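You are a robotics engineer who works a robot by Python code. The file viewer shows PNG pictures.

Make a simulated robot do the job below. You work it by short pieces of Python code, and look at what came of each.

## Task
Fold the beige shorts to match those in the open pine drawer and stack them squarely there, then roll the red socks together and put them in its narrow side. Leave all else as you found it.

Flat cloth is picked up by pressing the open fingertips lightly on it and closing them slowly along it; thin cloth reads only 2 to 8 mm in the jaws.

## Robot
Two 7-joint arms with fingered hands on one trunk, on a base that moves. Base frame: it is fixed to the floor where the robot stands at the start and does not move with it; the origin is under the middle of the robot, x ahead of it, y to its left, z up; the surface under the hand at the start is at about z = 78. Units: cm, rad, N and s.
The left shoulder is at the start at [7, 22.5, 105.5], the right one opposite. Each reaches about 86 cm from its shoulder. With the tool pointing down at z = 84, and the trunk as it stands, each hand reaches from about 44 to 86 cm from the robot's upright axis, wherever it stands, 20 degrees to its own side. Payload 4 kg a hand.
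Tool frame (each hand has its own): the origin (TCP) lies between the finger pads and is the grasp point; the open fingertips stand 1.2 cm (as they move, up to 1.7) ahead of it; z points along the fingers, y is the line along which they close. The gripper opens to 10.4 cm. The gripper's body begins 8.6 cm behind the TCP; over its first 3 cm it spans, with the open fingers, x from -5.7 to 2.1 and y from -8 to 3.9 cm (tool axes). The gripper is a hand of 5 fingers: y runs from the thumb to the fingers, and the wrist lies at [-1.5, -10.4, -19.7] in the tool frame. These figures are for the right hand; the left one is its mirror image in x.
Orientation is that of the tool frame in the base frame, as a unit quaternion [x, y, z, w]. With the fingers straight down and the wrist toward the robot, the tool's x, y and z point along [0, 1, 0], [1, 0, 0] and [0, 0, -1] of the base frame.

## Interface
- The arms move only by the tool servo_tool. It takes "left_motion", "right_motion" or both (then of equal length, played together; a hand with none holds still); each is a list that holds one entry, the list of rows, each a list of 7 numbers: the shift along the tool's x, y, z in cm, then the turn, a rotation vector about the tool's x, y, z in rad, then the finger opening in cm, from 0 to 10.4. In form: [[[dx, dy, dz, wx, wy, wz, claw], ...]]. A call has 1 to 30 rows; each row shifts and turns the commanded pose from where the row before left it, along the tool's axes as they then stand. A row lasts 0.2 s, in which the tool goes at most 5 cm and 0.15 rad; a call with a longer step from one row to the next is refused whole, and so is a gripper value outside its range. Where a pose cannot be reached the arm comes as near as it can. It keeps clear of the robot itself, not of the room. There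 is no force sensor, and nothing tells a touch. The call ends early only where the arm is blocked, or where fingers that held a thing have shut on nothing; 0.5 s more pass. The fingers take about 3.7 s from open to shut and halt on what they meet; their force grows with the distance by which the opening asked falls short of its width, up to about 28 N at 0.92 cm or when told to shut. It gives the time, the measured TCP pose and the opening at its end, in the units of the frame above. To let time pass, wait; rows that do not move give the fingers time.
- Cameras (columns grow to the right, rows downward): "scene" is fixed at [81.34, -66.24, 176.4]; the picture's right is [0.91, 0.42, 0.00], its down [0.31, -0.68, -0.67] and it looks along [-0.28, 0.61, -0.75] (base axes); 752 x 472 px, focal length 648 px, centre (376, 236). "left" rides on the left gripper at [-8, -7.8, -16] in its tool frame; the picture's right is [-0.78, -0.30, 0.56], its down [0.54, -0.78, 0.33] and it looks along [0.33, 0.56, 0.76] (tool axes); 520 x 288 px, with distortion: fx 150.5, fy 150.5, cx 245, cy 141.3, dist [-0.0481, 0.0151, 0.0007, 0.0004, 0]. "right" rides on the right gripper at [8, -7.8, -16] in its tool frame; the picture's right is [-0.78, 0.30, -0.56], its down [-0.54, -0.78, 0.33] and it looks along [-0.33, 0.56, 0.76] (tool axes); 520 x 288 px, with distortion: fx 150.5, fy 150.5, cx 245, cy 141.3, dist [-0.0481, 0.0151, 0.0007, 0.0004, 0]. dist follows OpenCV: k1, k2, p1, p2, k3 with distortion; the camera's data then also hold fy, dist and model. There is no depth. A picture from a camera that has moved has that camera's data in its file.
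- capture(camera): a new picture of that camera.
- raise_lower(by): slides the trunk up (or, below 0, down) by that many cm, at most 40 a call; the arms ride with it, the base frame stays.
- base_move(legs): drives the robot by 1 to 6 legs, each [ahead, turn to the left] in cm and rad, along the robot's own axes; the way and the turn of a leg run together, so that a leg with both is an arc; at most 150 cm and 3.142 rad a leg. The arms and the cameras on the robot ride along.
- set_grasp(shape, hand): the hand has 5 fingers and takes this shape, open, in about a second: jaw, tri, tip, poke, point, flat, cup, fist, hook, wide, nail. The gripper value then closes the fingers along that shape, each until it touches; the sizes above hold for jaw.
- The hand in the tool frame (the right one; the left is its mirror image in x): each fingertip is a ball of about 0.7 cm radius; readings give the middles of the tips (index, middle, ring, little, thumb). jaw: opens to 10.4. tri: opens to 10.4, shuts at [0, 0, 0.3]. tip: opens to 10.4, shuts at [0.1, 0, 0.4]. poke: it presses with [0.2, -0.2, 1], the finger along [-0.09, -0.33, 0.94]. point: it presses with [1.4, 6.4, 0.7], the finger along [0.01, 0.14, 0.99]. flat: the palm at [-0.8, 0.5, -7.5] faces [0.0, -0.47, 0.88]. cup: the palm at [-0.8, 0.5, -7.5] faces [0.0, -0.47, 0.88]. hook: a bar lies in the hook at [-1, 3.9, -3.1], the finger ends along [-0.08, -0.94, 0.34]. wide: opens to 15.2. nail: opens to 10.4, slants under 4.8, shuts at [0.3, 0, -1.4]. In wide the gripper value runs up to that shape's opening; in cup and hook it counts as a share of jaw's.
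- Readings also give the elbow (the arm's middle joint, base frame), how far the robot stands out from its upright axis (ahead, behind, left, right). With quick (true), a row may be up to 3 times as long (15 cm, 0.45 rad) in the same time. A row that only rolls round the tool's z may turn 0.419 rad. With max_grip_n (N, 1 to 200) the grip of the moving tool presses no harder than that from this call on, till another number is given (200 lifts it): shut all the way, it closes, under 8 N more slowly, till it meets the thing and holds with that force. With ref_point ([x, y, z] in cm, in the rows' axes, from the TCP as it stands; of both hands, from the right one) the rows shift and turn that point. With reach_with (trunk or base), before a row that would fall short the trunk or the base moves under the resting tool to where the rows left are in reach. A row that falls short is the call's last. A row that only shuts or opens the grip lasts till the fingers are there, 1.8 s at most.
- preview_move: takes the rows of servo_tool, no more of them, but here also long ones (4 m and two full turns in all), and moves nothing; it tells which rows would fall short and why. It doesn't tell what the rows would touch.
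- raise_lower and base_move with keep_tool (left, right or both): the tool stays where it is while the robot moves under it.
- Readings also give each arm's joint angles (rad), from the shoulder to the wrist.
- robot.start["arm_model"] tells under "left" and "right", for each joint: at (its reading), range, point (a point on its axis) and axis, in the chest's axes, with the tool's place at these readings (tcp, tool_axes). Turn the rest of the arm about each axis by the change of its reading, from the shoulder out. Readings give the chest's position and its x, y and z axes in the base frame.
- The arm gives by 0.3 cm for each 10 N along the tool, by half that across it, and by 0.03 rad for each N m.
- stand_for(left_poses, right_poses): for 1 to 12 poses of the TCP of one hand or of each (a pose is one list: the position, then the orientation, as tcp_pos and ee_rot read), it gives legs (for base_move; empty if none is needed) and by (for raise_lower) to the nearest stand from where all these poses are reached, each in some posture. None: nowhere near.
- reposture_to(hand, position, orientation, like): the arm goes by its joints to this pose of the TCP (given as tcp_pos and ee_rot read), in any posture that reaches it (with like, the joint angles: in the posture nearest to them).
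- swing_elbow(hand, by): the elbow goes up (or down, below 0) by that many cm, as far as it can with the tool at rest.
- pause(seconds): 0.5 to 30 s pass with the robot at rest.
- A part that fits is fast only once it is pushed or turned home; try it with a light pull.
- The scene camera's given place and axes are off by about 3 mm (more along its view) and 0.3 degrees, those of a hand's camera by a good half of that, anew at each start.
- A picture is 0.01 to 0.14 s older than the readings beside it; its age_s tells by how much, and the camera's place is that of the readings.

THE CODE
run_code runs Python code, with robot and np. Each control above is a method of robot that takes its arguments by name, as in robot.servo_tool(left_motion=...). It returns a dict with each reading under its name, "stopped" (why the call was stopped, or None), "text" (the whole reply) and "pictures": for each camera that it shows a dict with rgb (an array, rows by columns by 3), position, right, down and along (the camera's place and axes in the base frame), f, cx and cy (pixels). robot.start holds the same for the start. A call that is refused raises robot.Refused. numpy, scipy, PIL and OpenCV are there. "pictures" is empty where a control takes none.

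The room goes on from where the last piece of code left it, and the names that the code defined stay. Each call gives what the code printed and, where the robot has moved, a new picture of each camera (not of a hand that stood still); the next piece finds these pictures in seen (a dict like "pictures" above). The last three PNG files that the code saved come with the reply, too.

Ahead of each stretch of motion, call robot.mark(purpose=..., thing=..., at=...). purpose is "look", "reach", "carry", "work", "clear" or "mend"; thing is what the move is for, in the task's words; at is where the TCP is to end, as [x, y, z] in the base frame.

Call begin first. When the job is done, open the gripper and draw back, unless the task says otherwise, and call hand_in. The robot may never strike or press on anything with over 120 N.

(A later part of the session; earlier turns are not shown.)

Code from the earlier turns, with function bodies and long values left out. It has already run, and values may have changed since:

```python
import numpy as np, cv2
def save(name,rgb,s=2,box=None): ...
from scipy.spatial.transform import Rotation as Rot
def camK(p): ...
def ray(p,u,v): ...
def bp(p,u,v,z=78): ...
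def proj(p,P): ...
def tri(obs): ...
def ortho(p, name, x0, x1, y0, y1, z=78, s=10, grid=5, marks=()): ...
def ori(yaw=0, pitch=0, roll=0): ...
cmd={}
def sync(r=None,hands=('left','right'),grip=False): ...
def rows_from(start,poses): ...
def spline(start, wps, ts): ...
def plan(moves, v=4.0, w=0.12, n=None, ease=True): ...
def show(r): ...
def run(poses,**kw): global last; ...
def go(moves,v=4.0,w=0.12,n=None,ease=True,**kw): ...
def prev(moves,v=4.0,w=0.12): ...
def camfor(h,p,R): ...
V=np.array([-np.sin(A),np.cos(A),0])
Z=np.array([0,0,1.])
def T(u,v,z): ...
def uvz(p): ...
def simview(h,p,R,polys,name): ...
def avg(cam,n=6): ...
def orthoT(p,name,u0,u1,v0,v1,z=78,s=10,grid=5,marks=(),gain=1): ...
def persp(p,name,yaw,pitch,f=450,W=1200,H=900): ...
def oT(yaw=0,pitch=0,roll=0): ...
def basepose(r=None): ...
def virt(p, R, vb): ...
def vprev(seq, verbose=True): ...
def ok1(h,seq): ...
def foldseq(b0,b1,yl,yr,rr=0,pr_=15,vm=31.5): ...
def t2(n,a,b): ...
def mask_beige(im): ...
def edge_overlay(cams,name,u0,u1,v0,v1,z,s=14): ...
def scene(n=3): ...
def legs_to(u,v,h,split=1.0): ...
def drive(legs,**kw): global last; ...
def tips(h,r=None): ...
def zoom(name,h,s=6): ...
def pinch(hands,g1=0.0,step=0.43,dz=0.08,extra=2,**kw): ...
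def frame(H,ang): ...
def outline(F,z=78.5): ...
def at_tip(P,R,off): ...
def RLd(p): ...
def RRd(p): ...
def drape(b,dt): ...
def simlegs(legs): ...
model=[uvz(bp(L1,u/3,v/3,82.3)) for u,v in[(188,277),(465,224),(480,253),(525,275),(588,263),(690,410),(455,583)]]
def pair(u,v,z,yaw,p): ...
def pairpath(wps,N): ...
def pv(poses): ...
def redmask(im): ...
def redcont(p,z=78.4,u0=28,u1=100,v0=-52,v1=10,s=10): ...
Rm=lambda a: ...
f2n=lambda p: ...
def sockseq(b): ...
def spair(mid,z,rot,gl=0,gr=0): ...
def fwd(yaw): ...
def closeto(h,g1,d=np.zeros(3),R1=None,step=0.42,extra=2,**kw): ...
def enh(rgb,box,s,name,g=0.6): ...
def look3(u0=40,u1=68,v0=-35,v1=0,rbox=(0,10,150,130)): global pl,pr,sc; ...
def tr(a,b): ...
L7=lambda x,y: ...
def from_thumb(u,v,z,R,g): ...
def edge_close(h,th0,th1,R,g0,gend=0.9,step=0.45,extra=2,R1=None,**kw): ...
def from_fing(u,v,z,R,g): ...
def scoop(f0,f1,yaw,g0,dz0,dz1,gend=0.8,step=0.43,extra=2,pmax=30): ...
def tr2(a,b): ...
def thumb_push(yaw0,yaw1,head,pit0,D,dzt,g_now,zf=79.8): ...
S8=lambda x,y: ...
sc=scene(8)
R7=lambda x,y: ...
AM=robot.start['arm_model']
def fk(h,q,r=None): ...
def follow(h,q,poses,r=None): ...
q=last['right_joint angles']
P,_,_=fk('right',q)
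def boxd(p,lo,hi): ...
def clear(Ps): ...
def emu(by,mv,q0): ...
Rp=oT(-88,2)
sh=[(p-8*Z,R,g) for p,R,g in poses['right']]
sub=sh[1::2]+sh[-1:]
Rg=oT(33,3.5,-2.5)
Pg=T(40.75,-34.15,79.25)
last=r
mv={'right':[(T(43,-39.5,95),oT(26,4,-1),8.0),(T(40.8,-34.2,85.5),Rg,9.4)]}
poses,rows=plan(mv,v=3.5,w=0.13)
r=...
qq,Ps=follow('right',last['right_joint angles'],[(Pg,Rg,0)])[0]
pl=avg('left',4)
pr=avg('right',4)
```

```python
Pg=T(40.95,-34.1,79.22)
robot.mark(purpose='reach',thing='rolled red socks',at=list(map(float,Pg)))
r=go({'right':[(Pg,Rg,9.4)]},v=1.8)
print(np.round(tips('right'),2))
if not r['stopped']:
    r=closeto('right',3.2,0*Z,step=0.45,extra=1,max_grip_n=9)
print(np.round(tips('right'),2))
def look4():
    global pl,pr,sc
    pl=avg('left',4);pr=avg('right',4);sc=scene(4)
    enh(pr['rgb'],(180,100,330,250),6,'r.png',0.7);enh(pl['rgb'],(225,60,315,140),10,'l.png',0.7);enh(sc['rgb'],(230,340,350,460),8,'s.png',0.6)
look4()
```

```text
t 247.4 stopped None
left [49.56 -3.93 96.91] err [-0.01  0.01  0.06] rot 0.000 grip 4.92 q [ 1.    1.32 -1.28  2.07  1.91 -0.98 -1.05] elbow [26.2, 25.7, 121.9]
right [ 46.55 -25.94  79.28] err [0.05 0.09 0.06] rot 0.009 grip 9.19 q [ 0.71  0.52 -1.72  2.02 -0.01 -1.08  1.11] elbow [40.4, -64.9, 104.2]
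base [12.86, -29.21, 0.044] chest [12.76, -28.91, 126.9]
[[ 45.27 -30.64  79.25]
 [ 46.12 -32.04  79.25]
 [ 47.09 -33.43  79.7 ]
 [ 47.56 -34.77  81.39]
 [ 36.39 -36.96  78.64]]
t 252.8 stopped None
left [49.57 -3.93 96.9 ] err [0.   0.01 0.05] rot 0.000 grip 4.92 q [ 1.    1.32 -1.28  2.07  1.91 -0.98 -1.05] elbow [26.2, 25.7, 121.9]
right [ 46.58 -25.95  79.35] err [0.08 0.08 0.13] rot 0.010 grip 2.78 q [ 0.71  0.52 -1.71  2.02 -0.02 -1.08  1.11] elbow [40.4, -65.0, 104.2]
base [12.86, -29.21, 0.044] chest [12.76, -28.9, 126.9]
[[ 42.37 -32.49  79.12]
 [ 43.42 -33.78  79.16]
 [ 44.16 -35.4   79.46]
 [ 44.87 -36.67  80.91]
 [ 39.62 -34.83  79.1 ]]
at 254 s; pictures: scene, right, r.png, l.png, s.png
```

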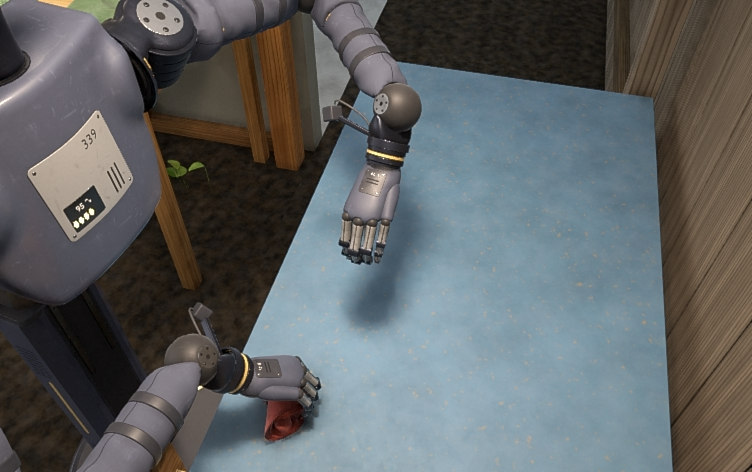

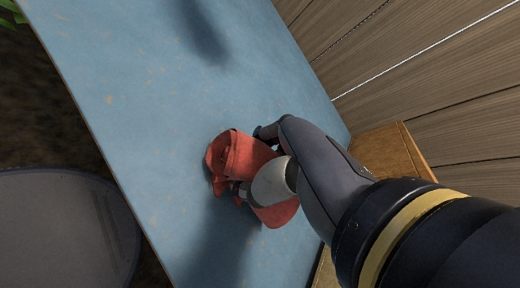

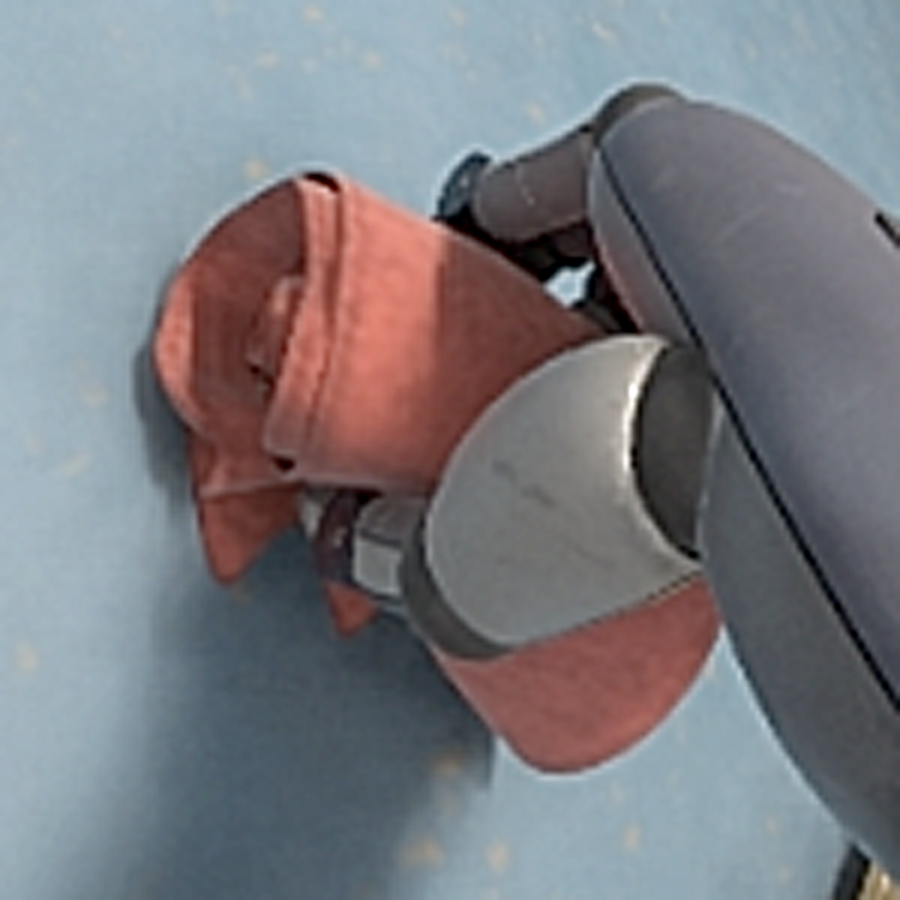

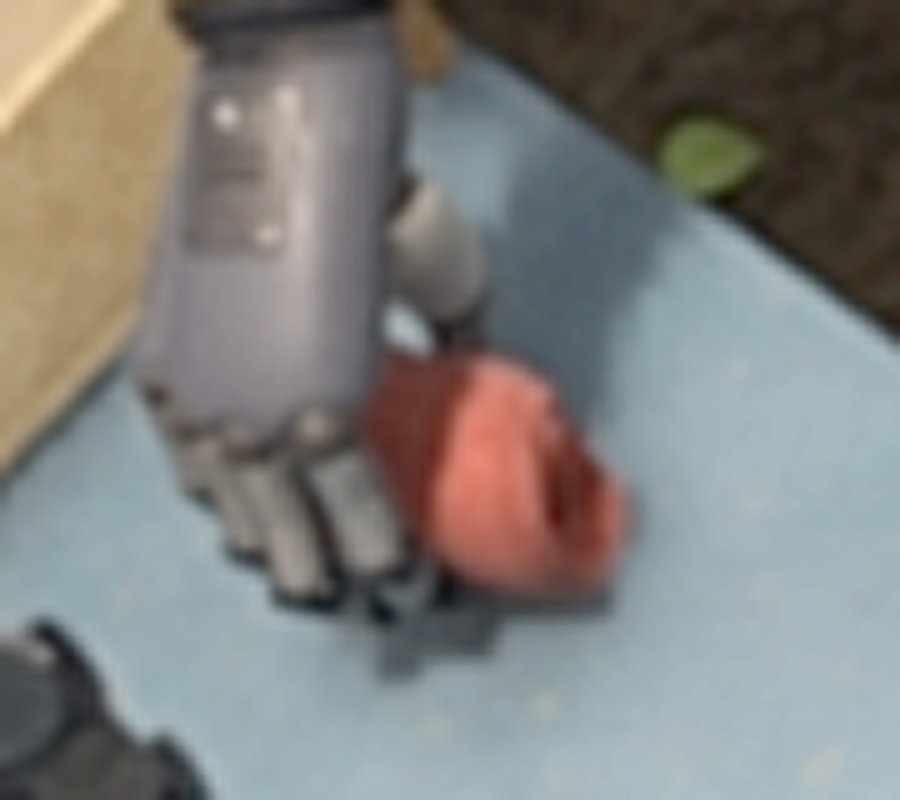

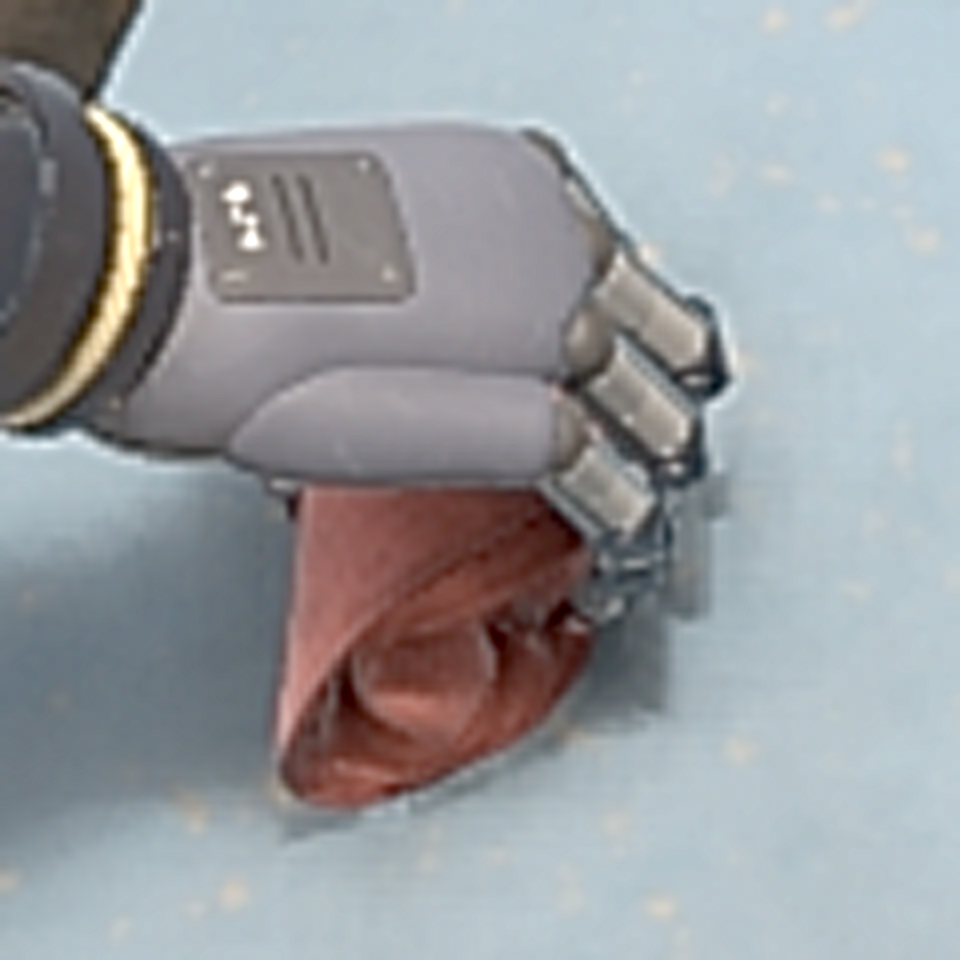

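```python
print(np.round(uvz(cmd['right'][0]),2),cmd['right'][2],last['time_s'])
robot.mark(purpose='carry',thing='rolled red socks',at=list(map(float,T(47,-101.5,81))))
p0=cmd['right'][0].copy()
ps=[(p0+0.05*Z,Rg,2.7),(p0+0.1*Z,Rg,2.2),(p0+0.3*Z,Rg,2.2)]
r=run({'right':ps},max_grip_n=9)
r=go({'right':[(T(41.2,-34.4,87.5),oT(31,3.5,-2),2.2)]},v=1.7)
print(np.round(tips('right'),2))
look4()
enh(pl['rgb'],(220,30,320,130),9,'l.png',0.7);enh(sc['rgb'],(220,310,360,460),7,'s.png',0.6)
```

```text
[ 40.95 -34.1   79.22] 3.2 252.8
t 255.4 stopped None
left [49.58 -3.93 96.9 ] err [0.01 0.01 0.05] rot 0.000 grip 4.92 q [ 1.    1.32 -1.28  2.07  1.91 -0.98 -1.05] elbow [26.2, 25.7, 121.9]
right [ 46.59 -25.93  79.59] err [0.09 0.1  0.07] rot 0.010 grip 2.26 q [ 0.71  0.52 -1.71  2.03 -0.01 -1.09  1.11] elbow [40.4, -65.0, 104.3]
base [12.85, -29.21, 0.044] chest [12.77, -28.91, 126.89]
t 257.2 stopped None
left [49.58 -3.94 96.9 ] err [0.01 0.   0.05] rot 0.000 grip 4.92 q [ 1.    1.32 -1.28  2.07  1.91 -0.98 -1.05] elbow [26.2, 25.7, 121.9]
right [ 46.83 -26.21  87.63] err [0.03 0.07 0.13] rot 0.004 grip 1.97 q [ 0.81  0.54 -1.63  2.24  0.15 -1.29  1.08] elbow [42.5, -65.4, 106.6]
base [12.85, -29.21, 0.044] chest [12.77, -28.91, 126.89]
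[[ 42.51 -32.87  87.37]
 [ 43.39 -34.33  87.48]
 [ 43.86 -36.01  87.65]
 [ 44.73 -37.22  89.1 ]
 [ 39.99 -35.11  87.33]]
at 257 s; pictures: scene, right, r.png, l.png, s.png
```

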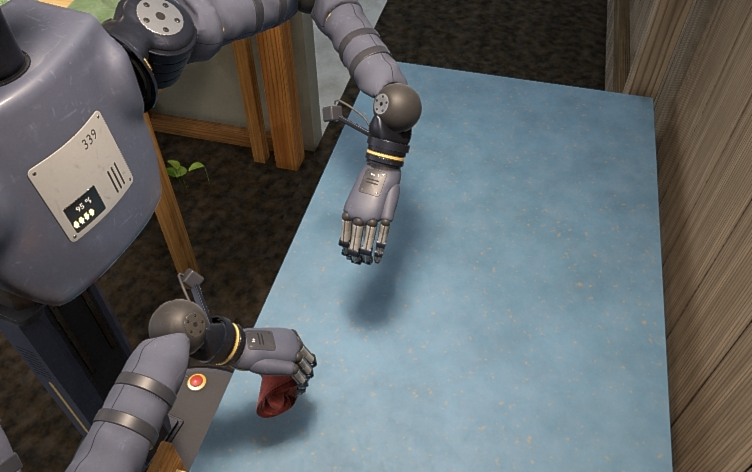

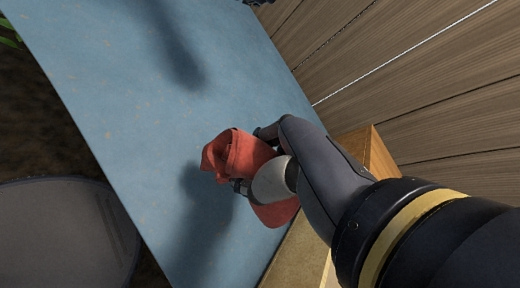

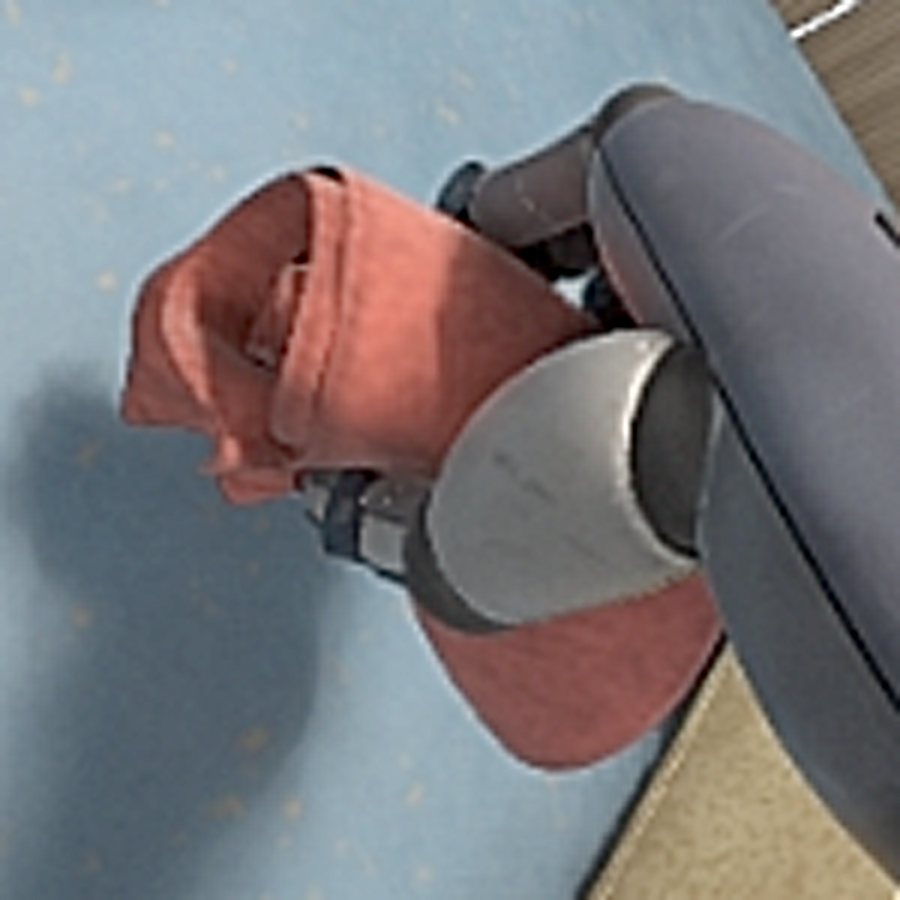

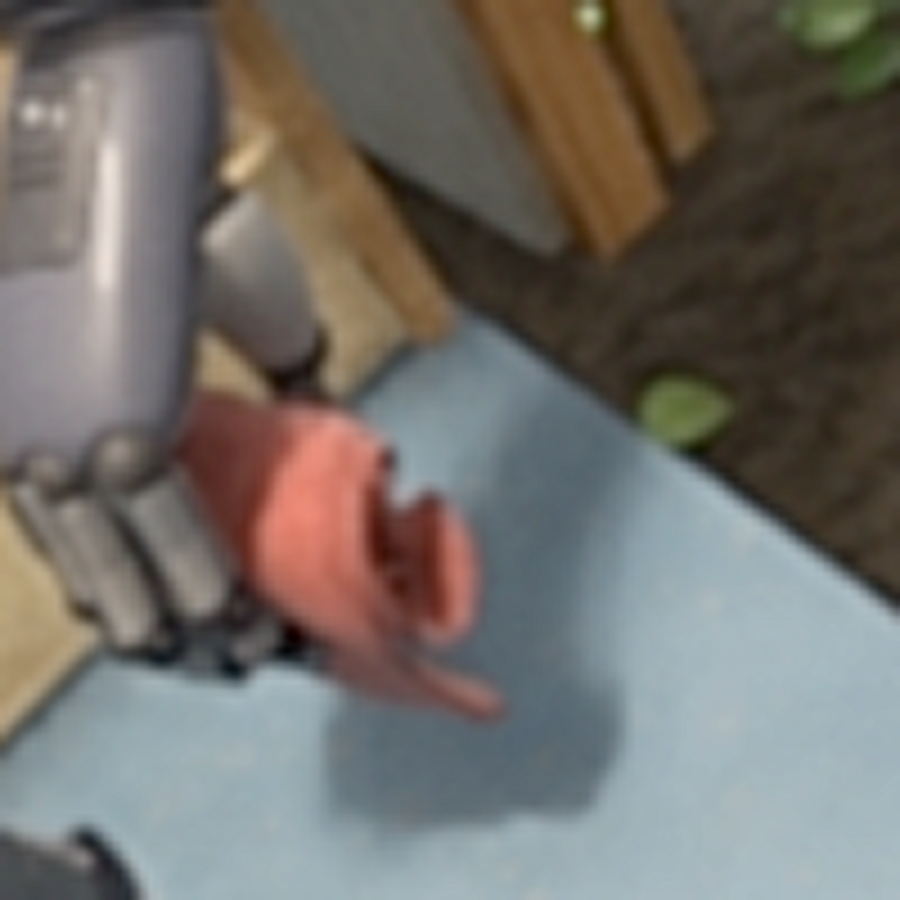

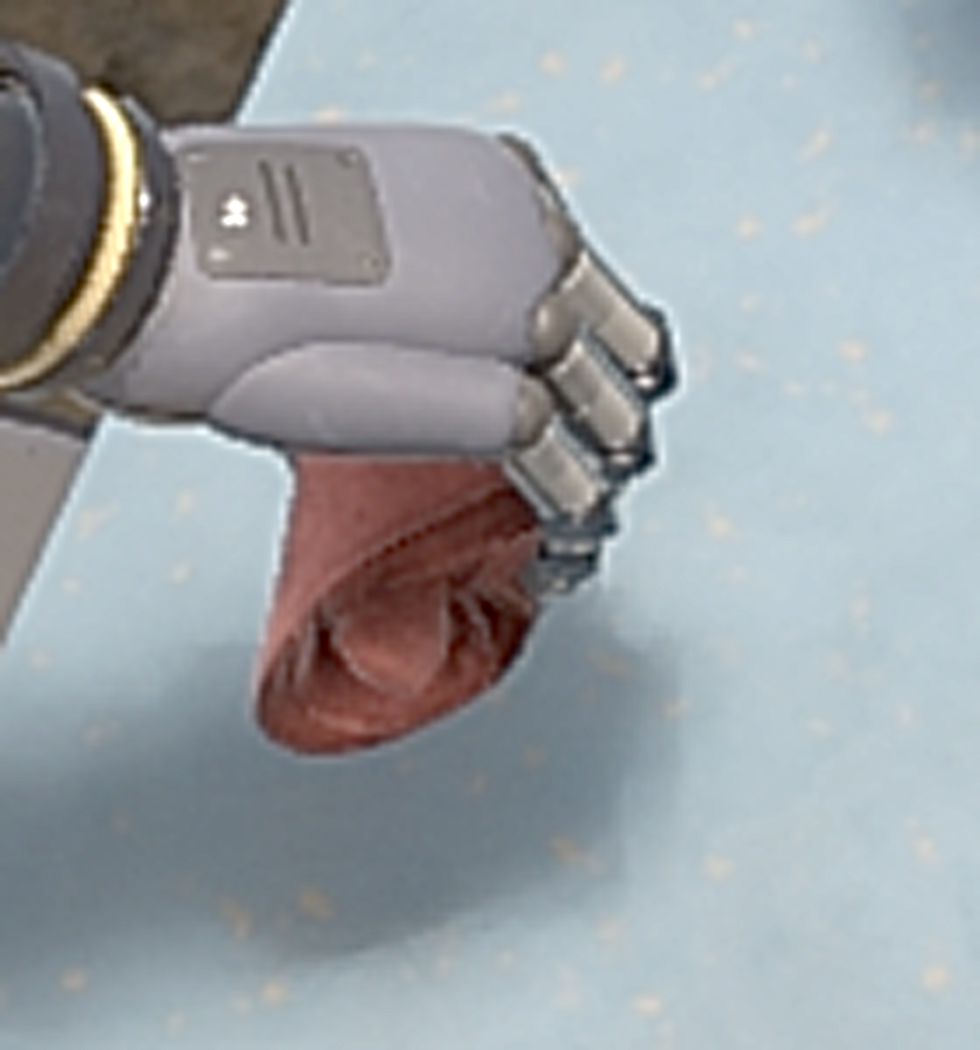

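```python
tt=tri([(pr,180+122/6-0.4,100+415/6-0.4),(pl,220+505/9-0.44,30+712/9-0.44)])
print('toe tip',np.round(uvz(tt[0]),1),tt[1],'tool frame',np.round(cmd['right'][1].inv().apply(tt[0]-cmd['right'][0]),1))
Rp=oT(-84,3,0)
mv={'right':[(T(42.8,-37.8,94.5),oT(24,3),2.2),(T(47.5,-50,99),oT(6,3),2.2),(T(51,-76,99.5),oT(-38,3),2.2),(T(48.3,-96.5,97),oT(-76,3),2.2),(T(47.5,-100.3,90),Rp,2.2)]}
poses,rows=plan(mv,v=4.0,w=0.11)
print(len(poses['right']))
for qq,Ps in follow('right',last['right_joint angles'],poses['right'])[::3]: print(np.round(uvz(Ps[7]),1),'elbow',np.round(uvz(Ps[3]),1),'panel %.1f'%clear(Ps))
robot.mark(purpose='carry',thing='rolled red socks',at=list(map(float,T(47.5,-102,81))))
if pv(poses): r=run(poses)
print(np.round(tips('right'),2))
pr=avg('right',4);save('r.png',pr['rgb'],2)
orthoT(pr,'r_o.png',28,70,-120,-80,79.7,20,5)
```

```text
toe tip [ 39.6 -31.6  81.1] [0.1, 0.1] tool frame [ 3.4 -0.4  6.2]
24
[ 41.5 -34.9  89.2] elbow [ 30.1 -72.5 107.2] panel 13.6
[ 44.1 -40.7  96.4] elbow [ 29.9 -76.3 111.3] panel 17.8
[ 47.7 -50.9  99. ] elbow [ 24.8 -82.  115.8] panel 22.9
[ 50.  -61.1  99.3] elbow [ 19.8 -84.9 118.8] panel 25.0
[ 51.1 -71.4  99.5] elbow [ 16.2 -86.2 121.1] panel 25.7
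[ 50.5 -81.2  99.4] elbow [ 13.6 -86.7 122.8] panel 26.0
[ 49.2 -91.1  98.3] elbow [ 12.8 -86.8 123.3] panel 25.5
[ 48.  -98.3  95. ] elbow [ 14.3 -86.5 121.9] panel 22.9
every row is in reach
t 262.5 stopped None
left [49.57 -3.94 96.9 ] err [0.   0.   0.05] rot 0.000 grip 4.92 q [ 1.    1.32 -1.28  2.07  1.91 -0.98 -1.05] elbow [26.2, 25.7, 122.0]
right [ 64.79 -89.92  89.98] err [-0.27 -0.01 -0.02] rot 0.002 grip 1.99 q [ 0.84  1.28 -1.18  1.4   0.68 -1.22  1.7 ] elbow [31.0, -81.7, 119.9]
base [12.86, -29.21, 0.044] chest [12.77, -28.93, 126.98]
[[  48.04 -102.03   89.72]
 [  46.34 -102.22   89.77]
 [  44.61 -101.94   89.9 ]
 [  43.11 -102.23   91.3 ]
 [  47.09  -98.65   89.65]]
at 263 s; pictures: scene, right, r.png, r_o.png
```

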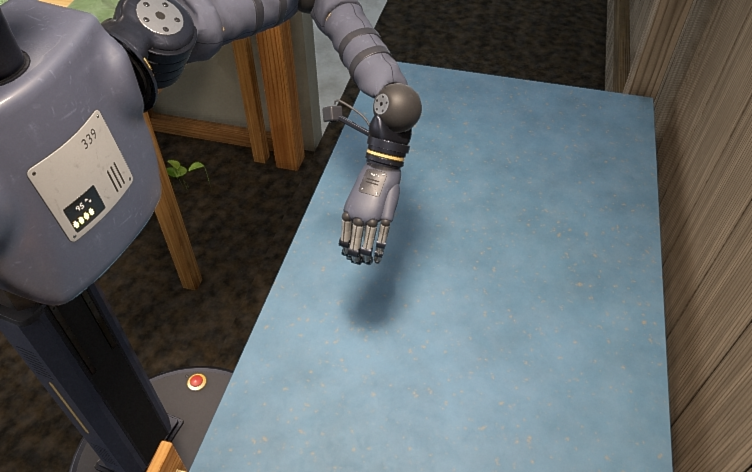

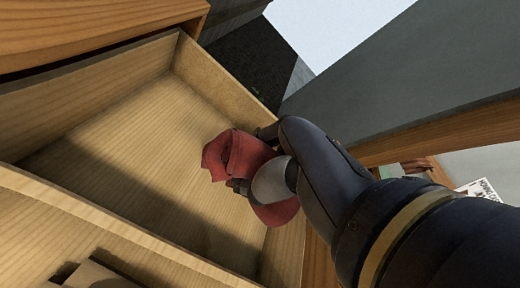

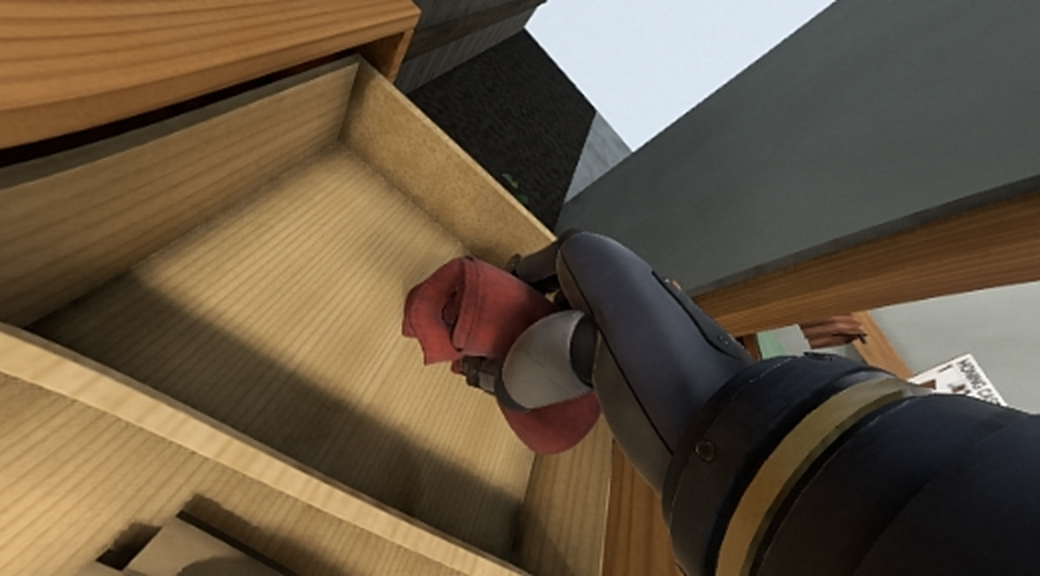

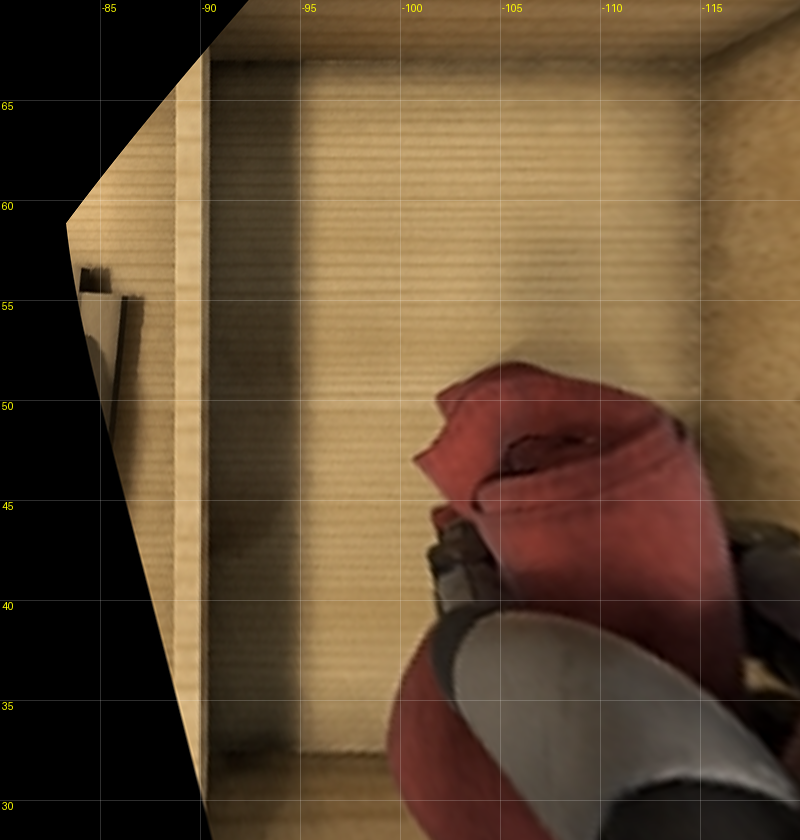

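```python
Rp=oT(-88,2,0)
mv={'right':[(T(47.5,-100.3,86.4),oT(-86,3),2.2),(T(47.6,-101.7,83.9),oT(-87,2.5),2.2),(T(47.7,-104.0,81.5),Rp,2.2)]}
poses,rows=plan(mv,v=1.4,w=0.1)
qq,Ps=follow('right',last['right_joint angles'],poses['right'])[-1];print('elbow',np.round(uvz(Ps[3]),1),'wrist',np.round(uvz(Ps[5]),1),'panel %.1f'%clear(Ps))
robot.mark(purpose='carry',thing='rolled red socks',at=list(map(float,T(47.7,-104.0,81.5))))
if pv(poses): r=run(poses)
print(np.round(tips('right'),2))
pr=avg('right',4);enh(pr['rgb'],(170,100,330,250),6,'r.png',0.65)
```

```text
elbow [ 19.9 -83.6 115.2] wrist [ 45.8 -92.9 100.9] panel 12.9
every row is in reach
t 265.3 stopped None
left [49.58 -3.94 96.9 ] err [0.01 0.   0.05] rot 0.000 grip 4.92 q [ 1.    1.32 -1.28  2.07  1.91 -0.98 -1.05] elbow [26.2, 25.7, 121.9]
right [ 65.74 -93.49  81.54] err [-0.2   0.02  0.04] rot 0.005 grip 1.99 q [ 0.81  1.08 -1.24  0.99  0.69 -1.02  1.68] elbow [34.8, -78.8, 115.5]
base [12.85, -29.21, 0.044] chest [12.78, -28.92, 126.91]
[[  48.19 -105.77   81.25]
 [  46.48 -105.83   81.3 ]
 [  44.78 -105.42   81.43]
 [  43.26 -105.63   82.82]
 [  47.49 -102.33   81.23]]
at 266 s; pictures: scene, right, r.png
```

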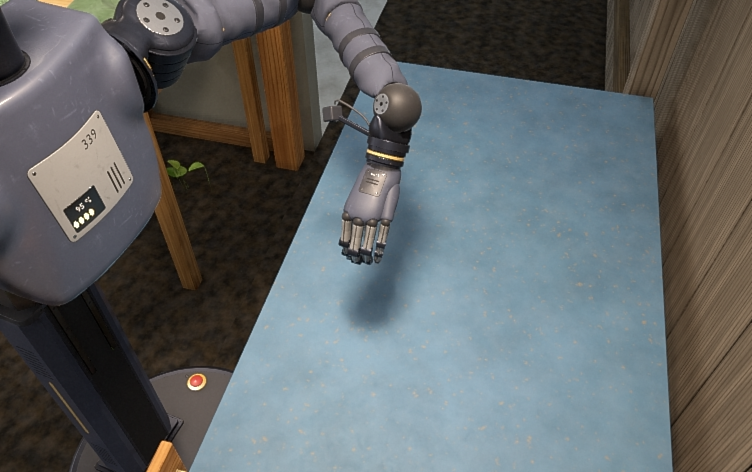

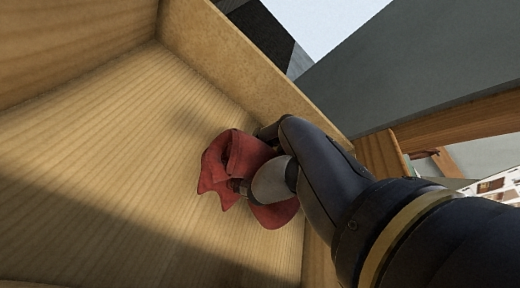

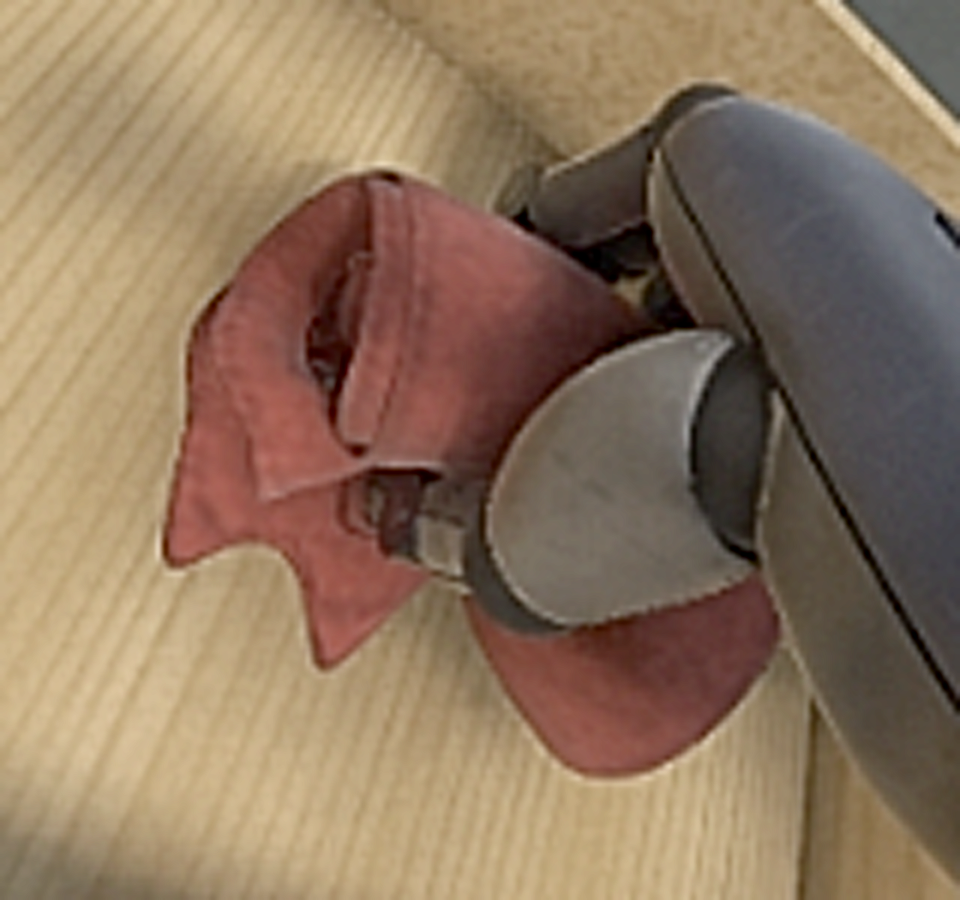

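```python
p0=cmd['right'][0].copy();n=14
p1=p0+0.7*V
robot.mark(purpose='clear',thing='rolled red socks',at=list(map(float,p1)))
ps=[(p0+(p1-p0)*(i+1)/n,Rp,2.2+(9.6-2.2)*(i+1)/n) for i in range(n)]
r=run({'right':ps})
print(np.round(tips('right'),2))
pr=avg('right',4);enh(pr['rgb'],(170,100,330,250),6,'r.png',0.65)
```

```text
t 271.9 stopped None
left [49.58 -3.95 96.9 ] err [ 0.01 -0.01  0.05] rot 0.000 grip 4.92 q [ 1.    1.32 -1.28  2.07  1.91 -0.98 -1.05] elbow [26.2, 25.7, 121.9]
right [ 65.56 -92.83  81.48] err [-0.25 -0.01 -0.02] rot 0.007 grip 9.58 q [ 0.8   1.09 -1.24  1.03  0.68 -1.03  1.71] elbow [34.5, -78.9, 115.6]
base [12.86, -29.21, 0.044] chest [12.78, -28.93, 126.91]
[[  48.18 -108.75   81.2 ]
 [  46.49 -108.78   81.19]
 [  45.04 -108.92   81.71]
 [  43.27 -108.79   83.35]
 [  47.25  -97.68   80.95]]
at 272 s; pictures: scene, right, r.png
```

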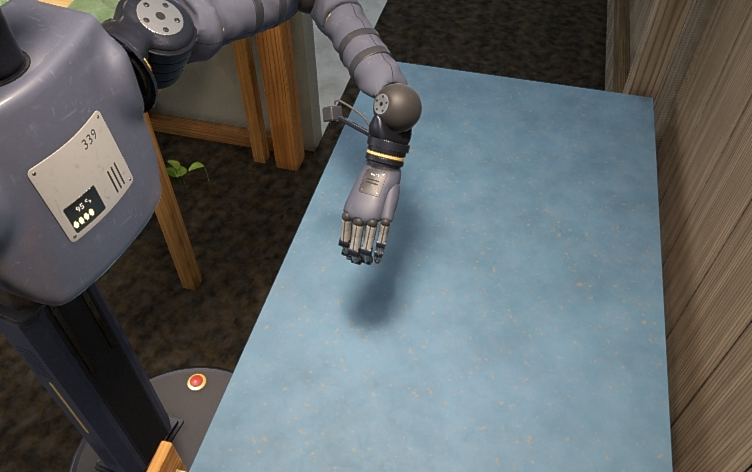

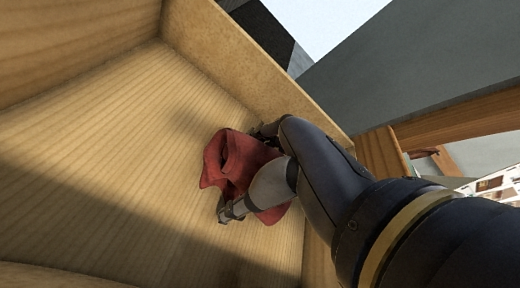

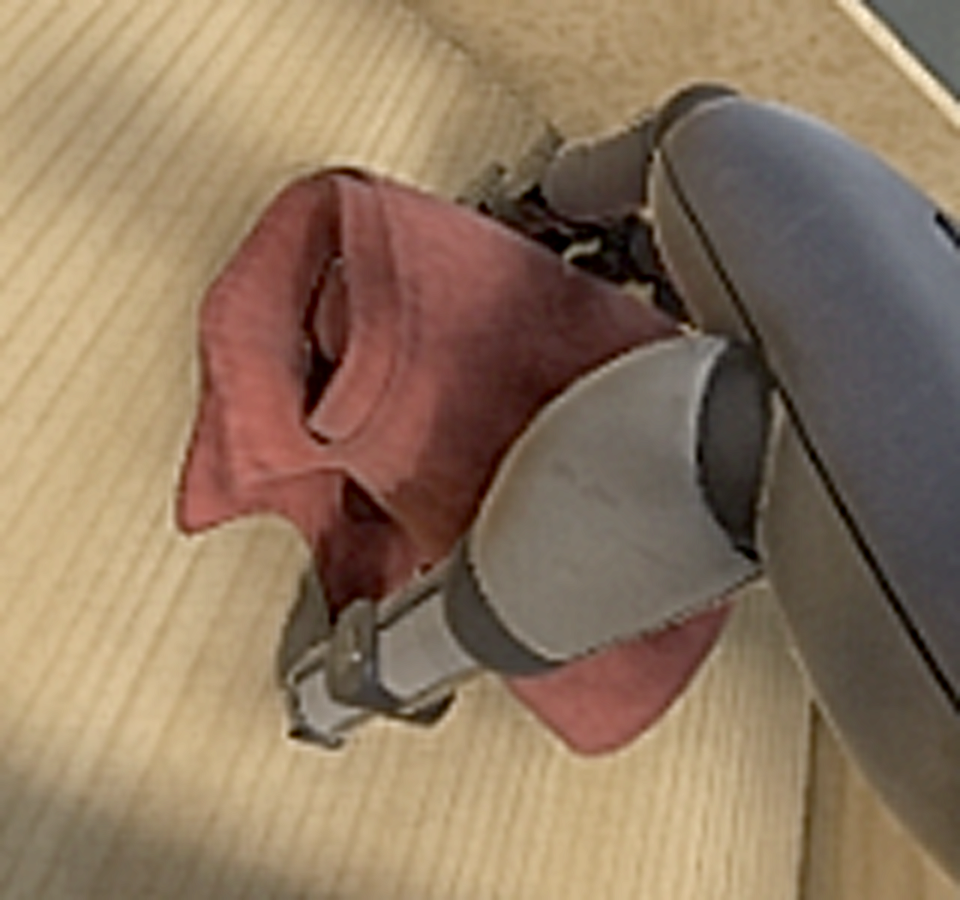

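```python
p0=cmd['right'][0].copy()
mv={'right':[(p0+7*Z,Rp,9.6),(T(44.5,-101,97.5),oT(-80,0),9.6)]}
poses,rows=plan(mv,v=2.6,w=0.1)
robot.mark(purpose='clear',thing='rolled red socks',at=list(map(float,T(44.5,-101,97.5))))
if pv(poses): r=run(poses)
pr=avg('right',6);save('r.png',pr['rgb'],2);pr1=pr
c=proj(pr,T(47,-104,81));x,y=int(c[0]),int(c[1]);enh(pr['rgb'],(x-50,max(0,y-50),x+50,y+50),9,'r2.png',0.65)
orthoT(pr,'r_o.png',32,68,-118,-86,81.2,24,5)
```

```text
every row is in reach
t 274.0 stopped None
left [49.59 -3.95 96.9 ] err [ 0.02 -0.01  0.05] rot 0.000 grip 4.92 q [ 1.    1.32 -1.28  2.07  1.91 -0.98 -1.05] elbow [26.2, 25.7, 121.9]
right [ 61.93 -91.16  97.54] err [-0.31 -0.02  0.04] rot 0.010 grip 9.58 q [ 0.89  1.47 -1.12  1.56  0.84 -1.25  1.53] elbow [26.6, -83.5, 124.4]
base [12.86, -29.21, 0.044] chest [12.79, -28.93, 126.91]
at 274 s; pictures: scene, right, r.png, r2.png, r_o.png
```

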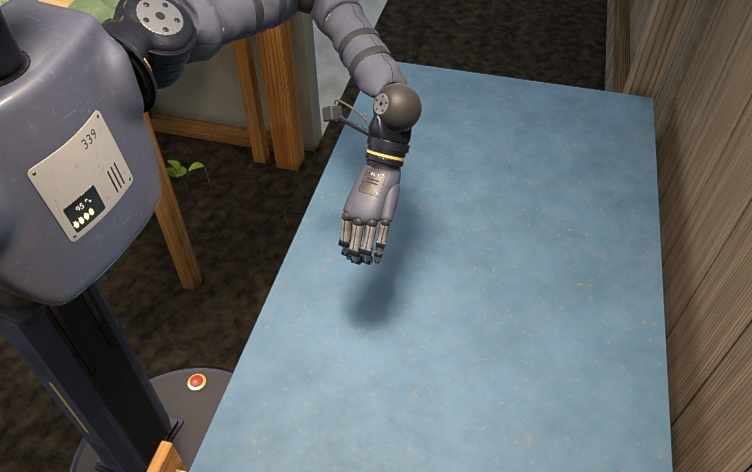

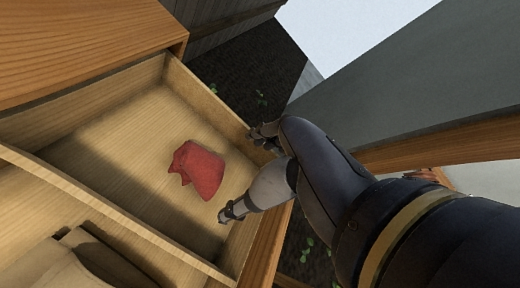

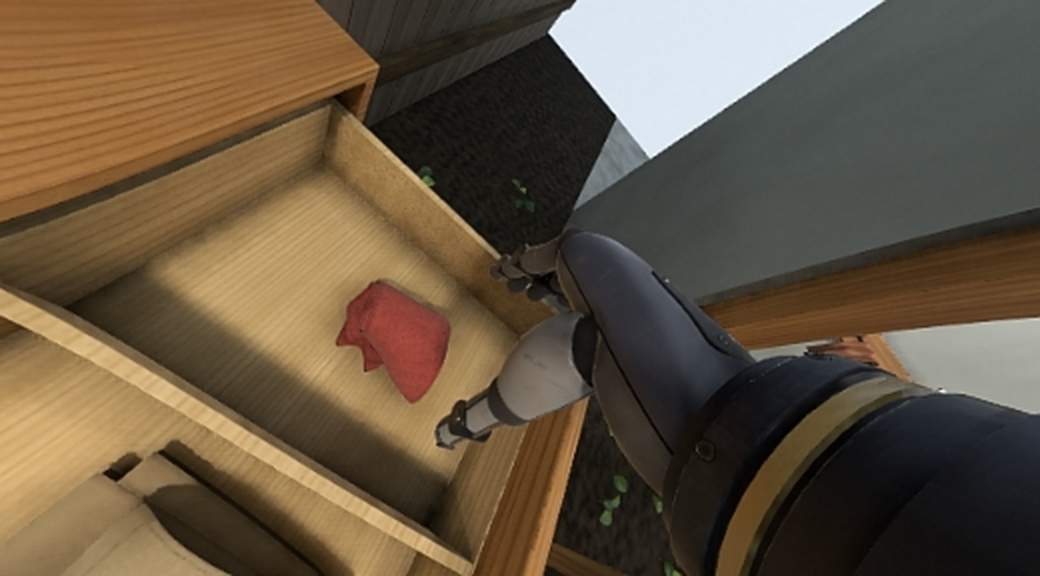

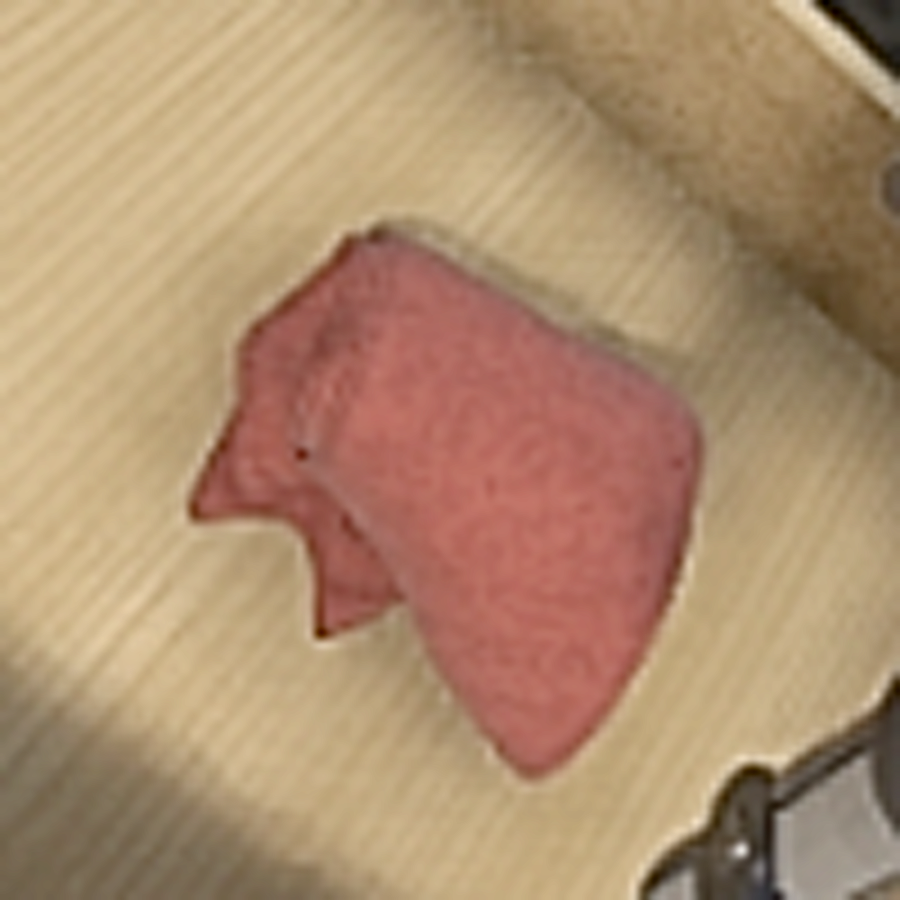

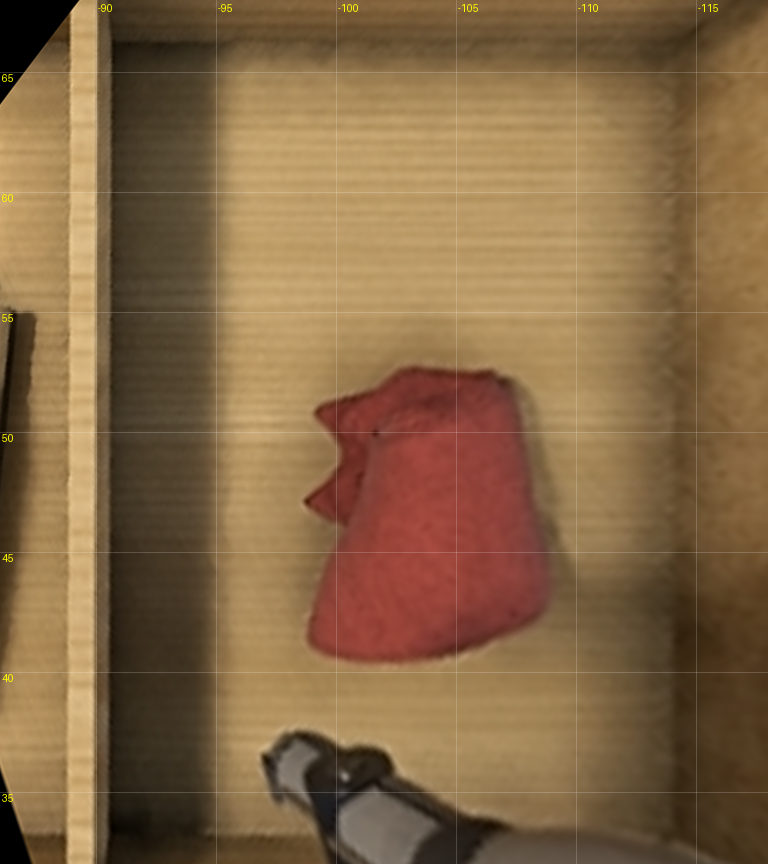

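```python
Pe=T(34,-86,108)
mv={'right':[(T(40.5,-95.5,104.5),oT(-55,0),9.6),(Pe,oT(-18,0),9.6)]}
poses,rows=plan(mv,v=4,w=0.13)
robot.mark(purpose='clear',thing='rolled red socks',at=list(map(float,Pe)))
if pv(poses): r=run(poses)
pr=avg('right',6);save('r.png',pr['rgb'],2)
print(np.round(model,1))
mk=[m if abs(m[1])>50 and len(m)==2 else uvz(m) if len(m)==3 and False else m for m in np.array(model)]
orthoT(pr,'r_o.png',28,72,-118,-48,83.3,14,5,marks=mk)
save('s0.png',robot.start['pictures']['scene']['rgb'],1)
```

```text
every row is in reach
t 276.4 stopped None
left [49.55 -3.93 96.91] err [-0.02  0.01  0.06] rot 0.000 grip 4.92 q [ 1.    1.32 -1.28  2.07  1.91 -0.98 -1.05] elbow [26.2, 25.7, 121.9]
right [ 48.93 -78.29 108.03] err [-0.24  0.03  0.03] rot 0.008 grip 9.58 q [ 0.99  2.15 -1.22  2.2   1.48 -0.65  0.41] elbow [8.6, -80.3, 136.5]
base [12.86, -29.21, 0.044] chest [12.74, -28.91, 126.9]
[[ 64.  -56.   82.3]
 [ 63.6 -75.2  82.3]
 [ 60.3 -74.4  82.3]
 [ 56.9 -76.7  82.3]
 [ 55.9 -84.2  82.3]
 [ 36.5 -81.9  82.3]
 [ 37.7 -55.5  82.3]]
at 276 s; pictures: scene, right, r.png, r_o.png, s0.png
```

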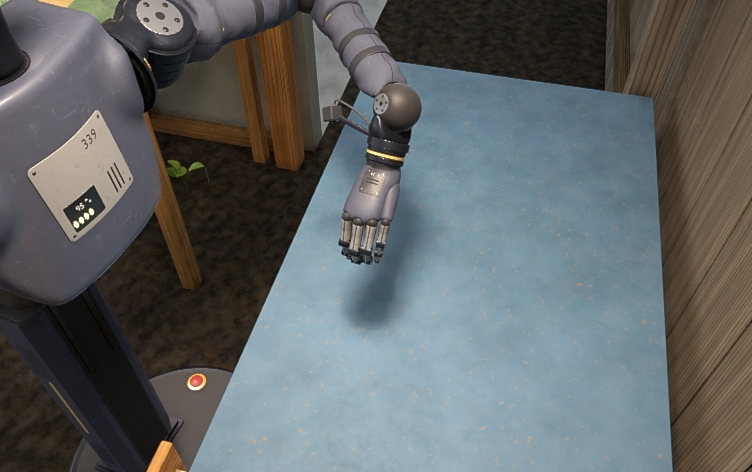

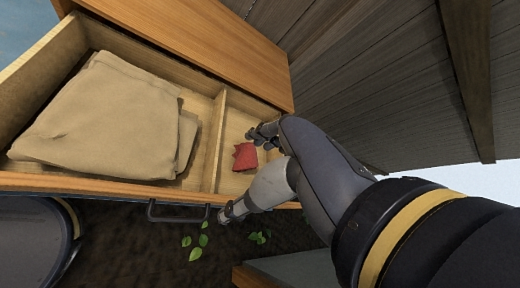

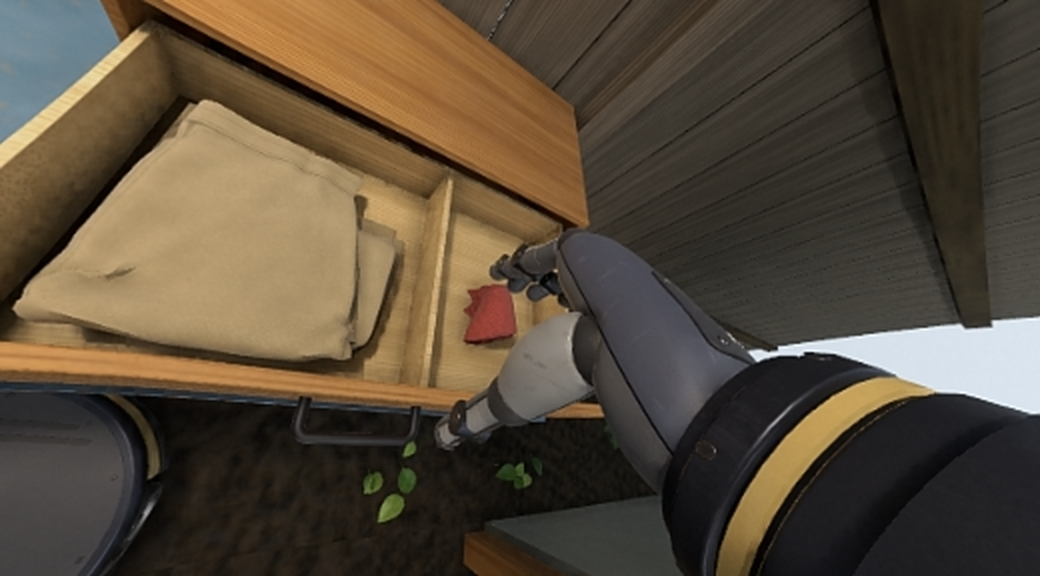

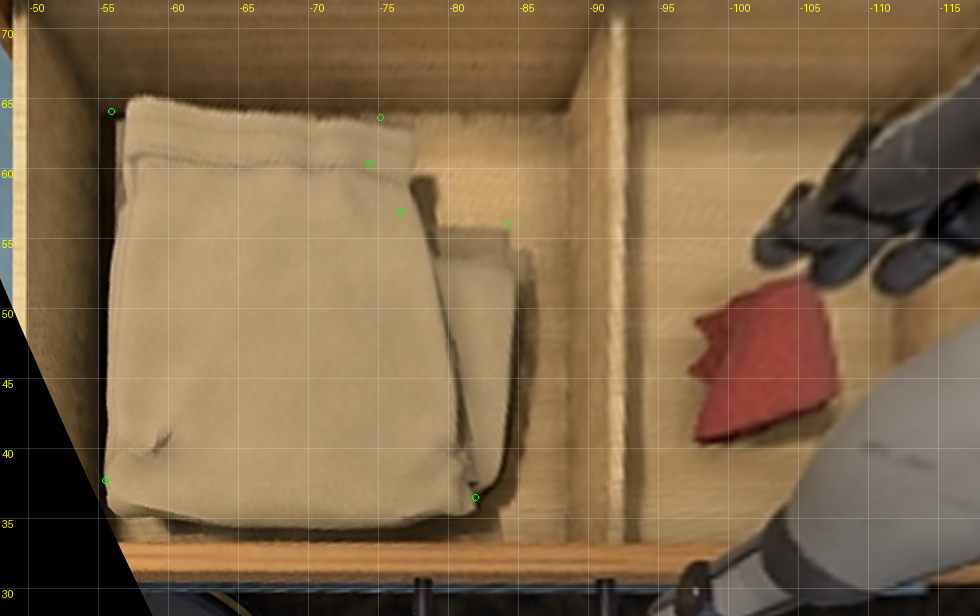

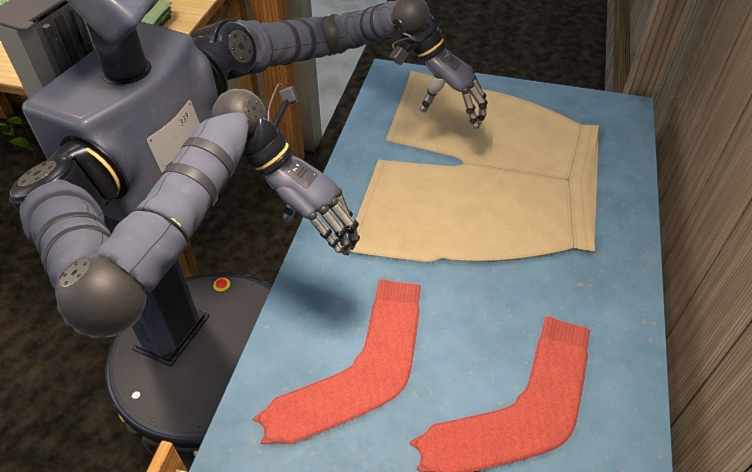

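Request:
hand_in()

```text
Handed in.
```

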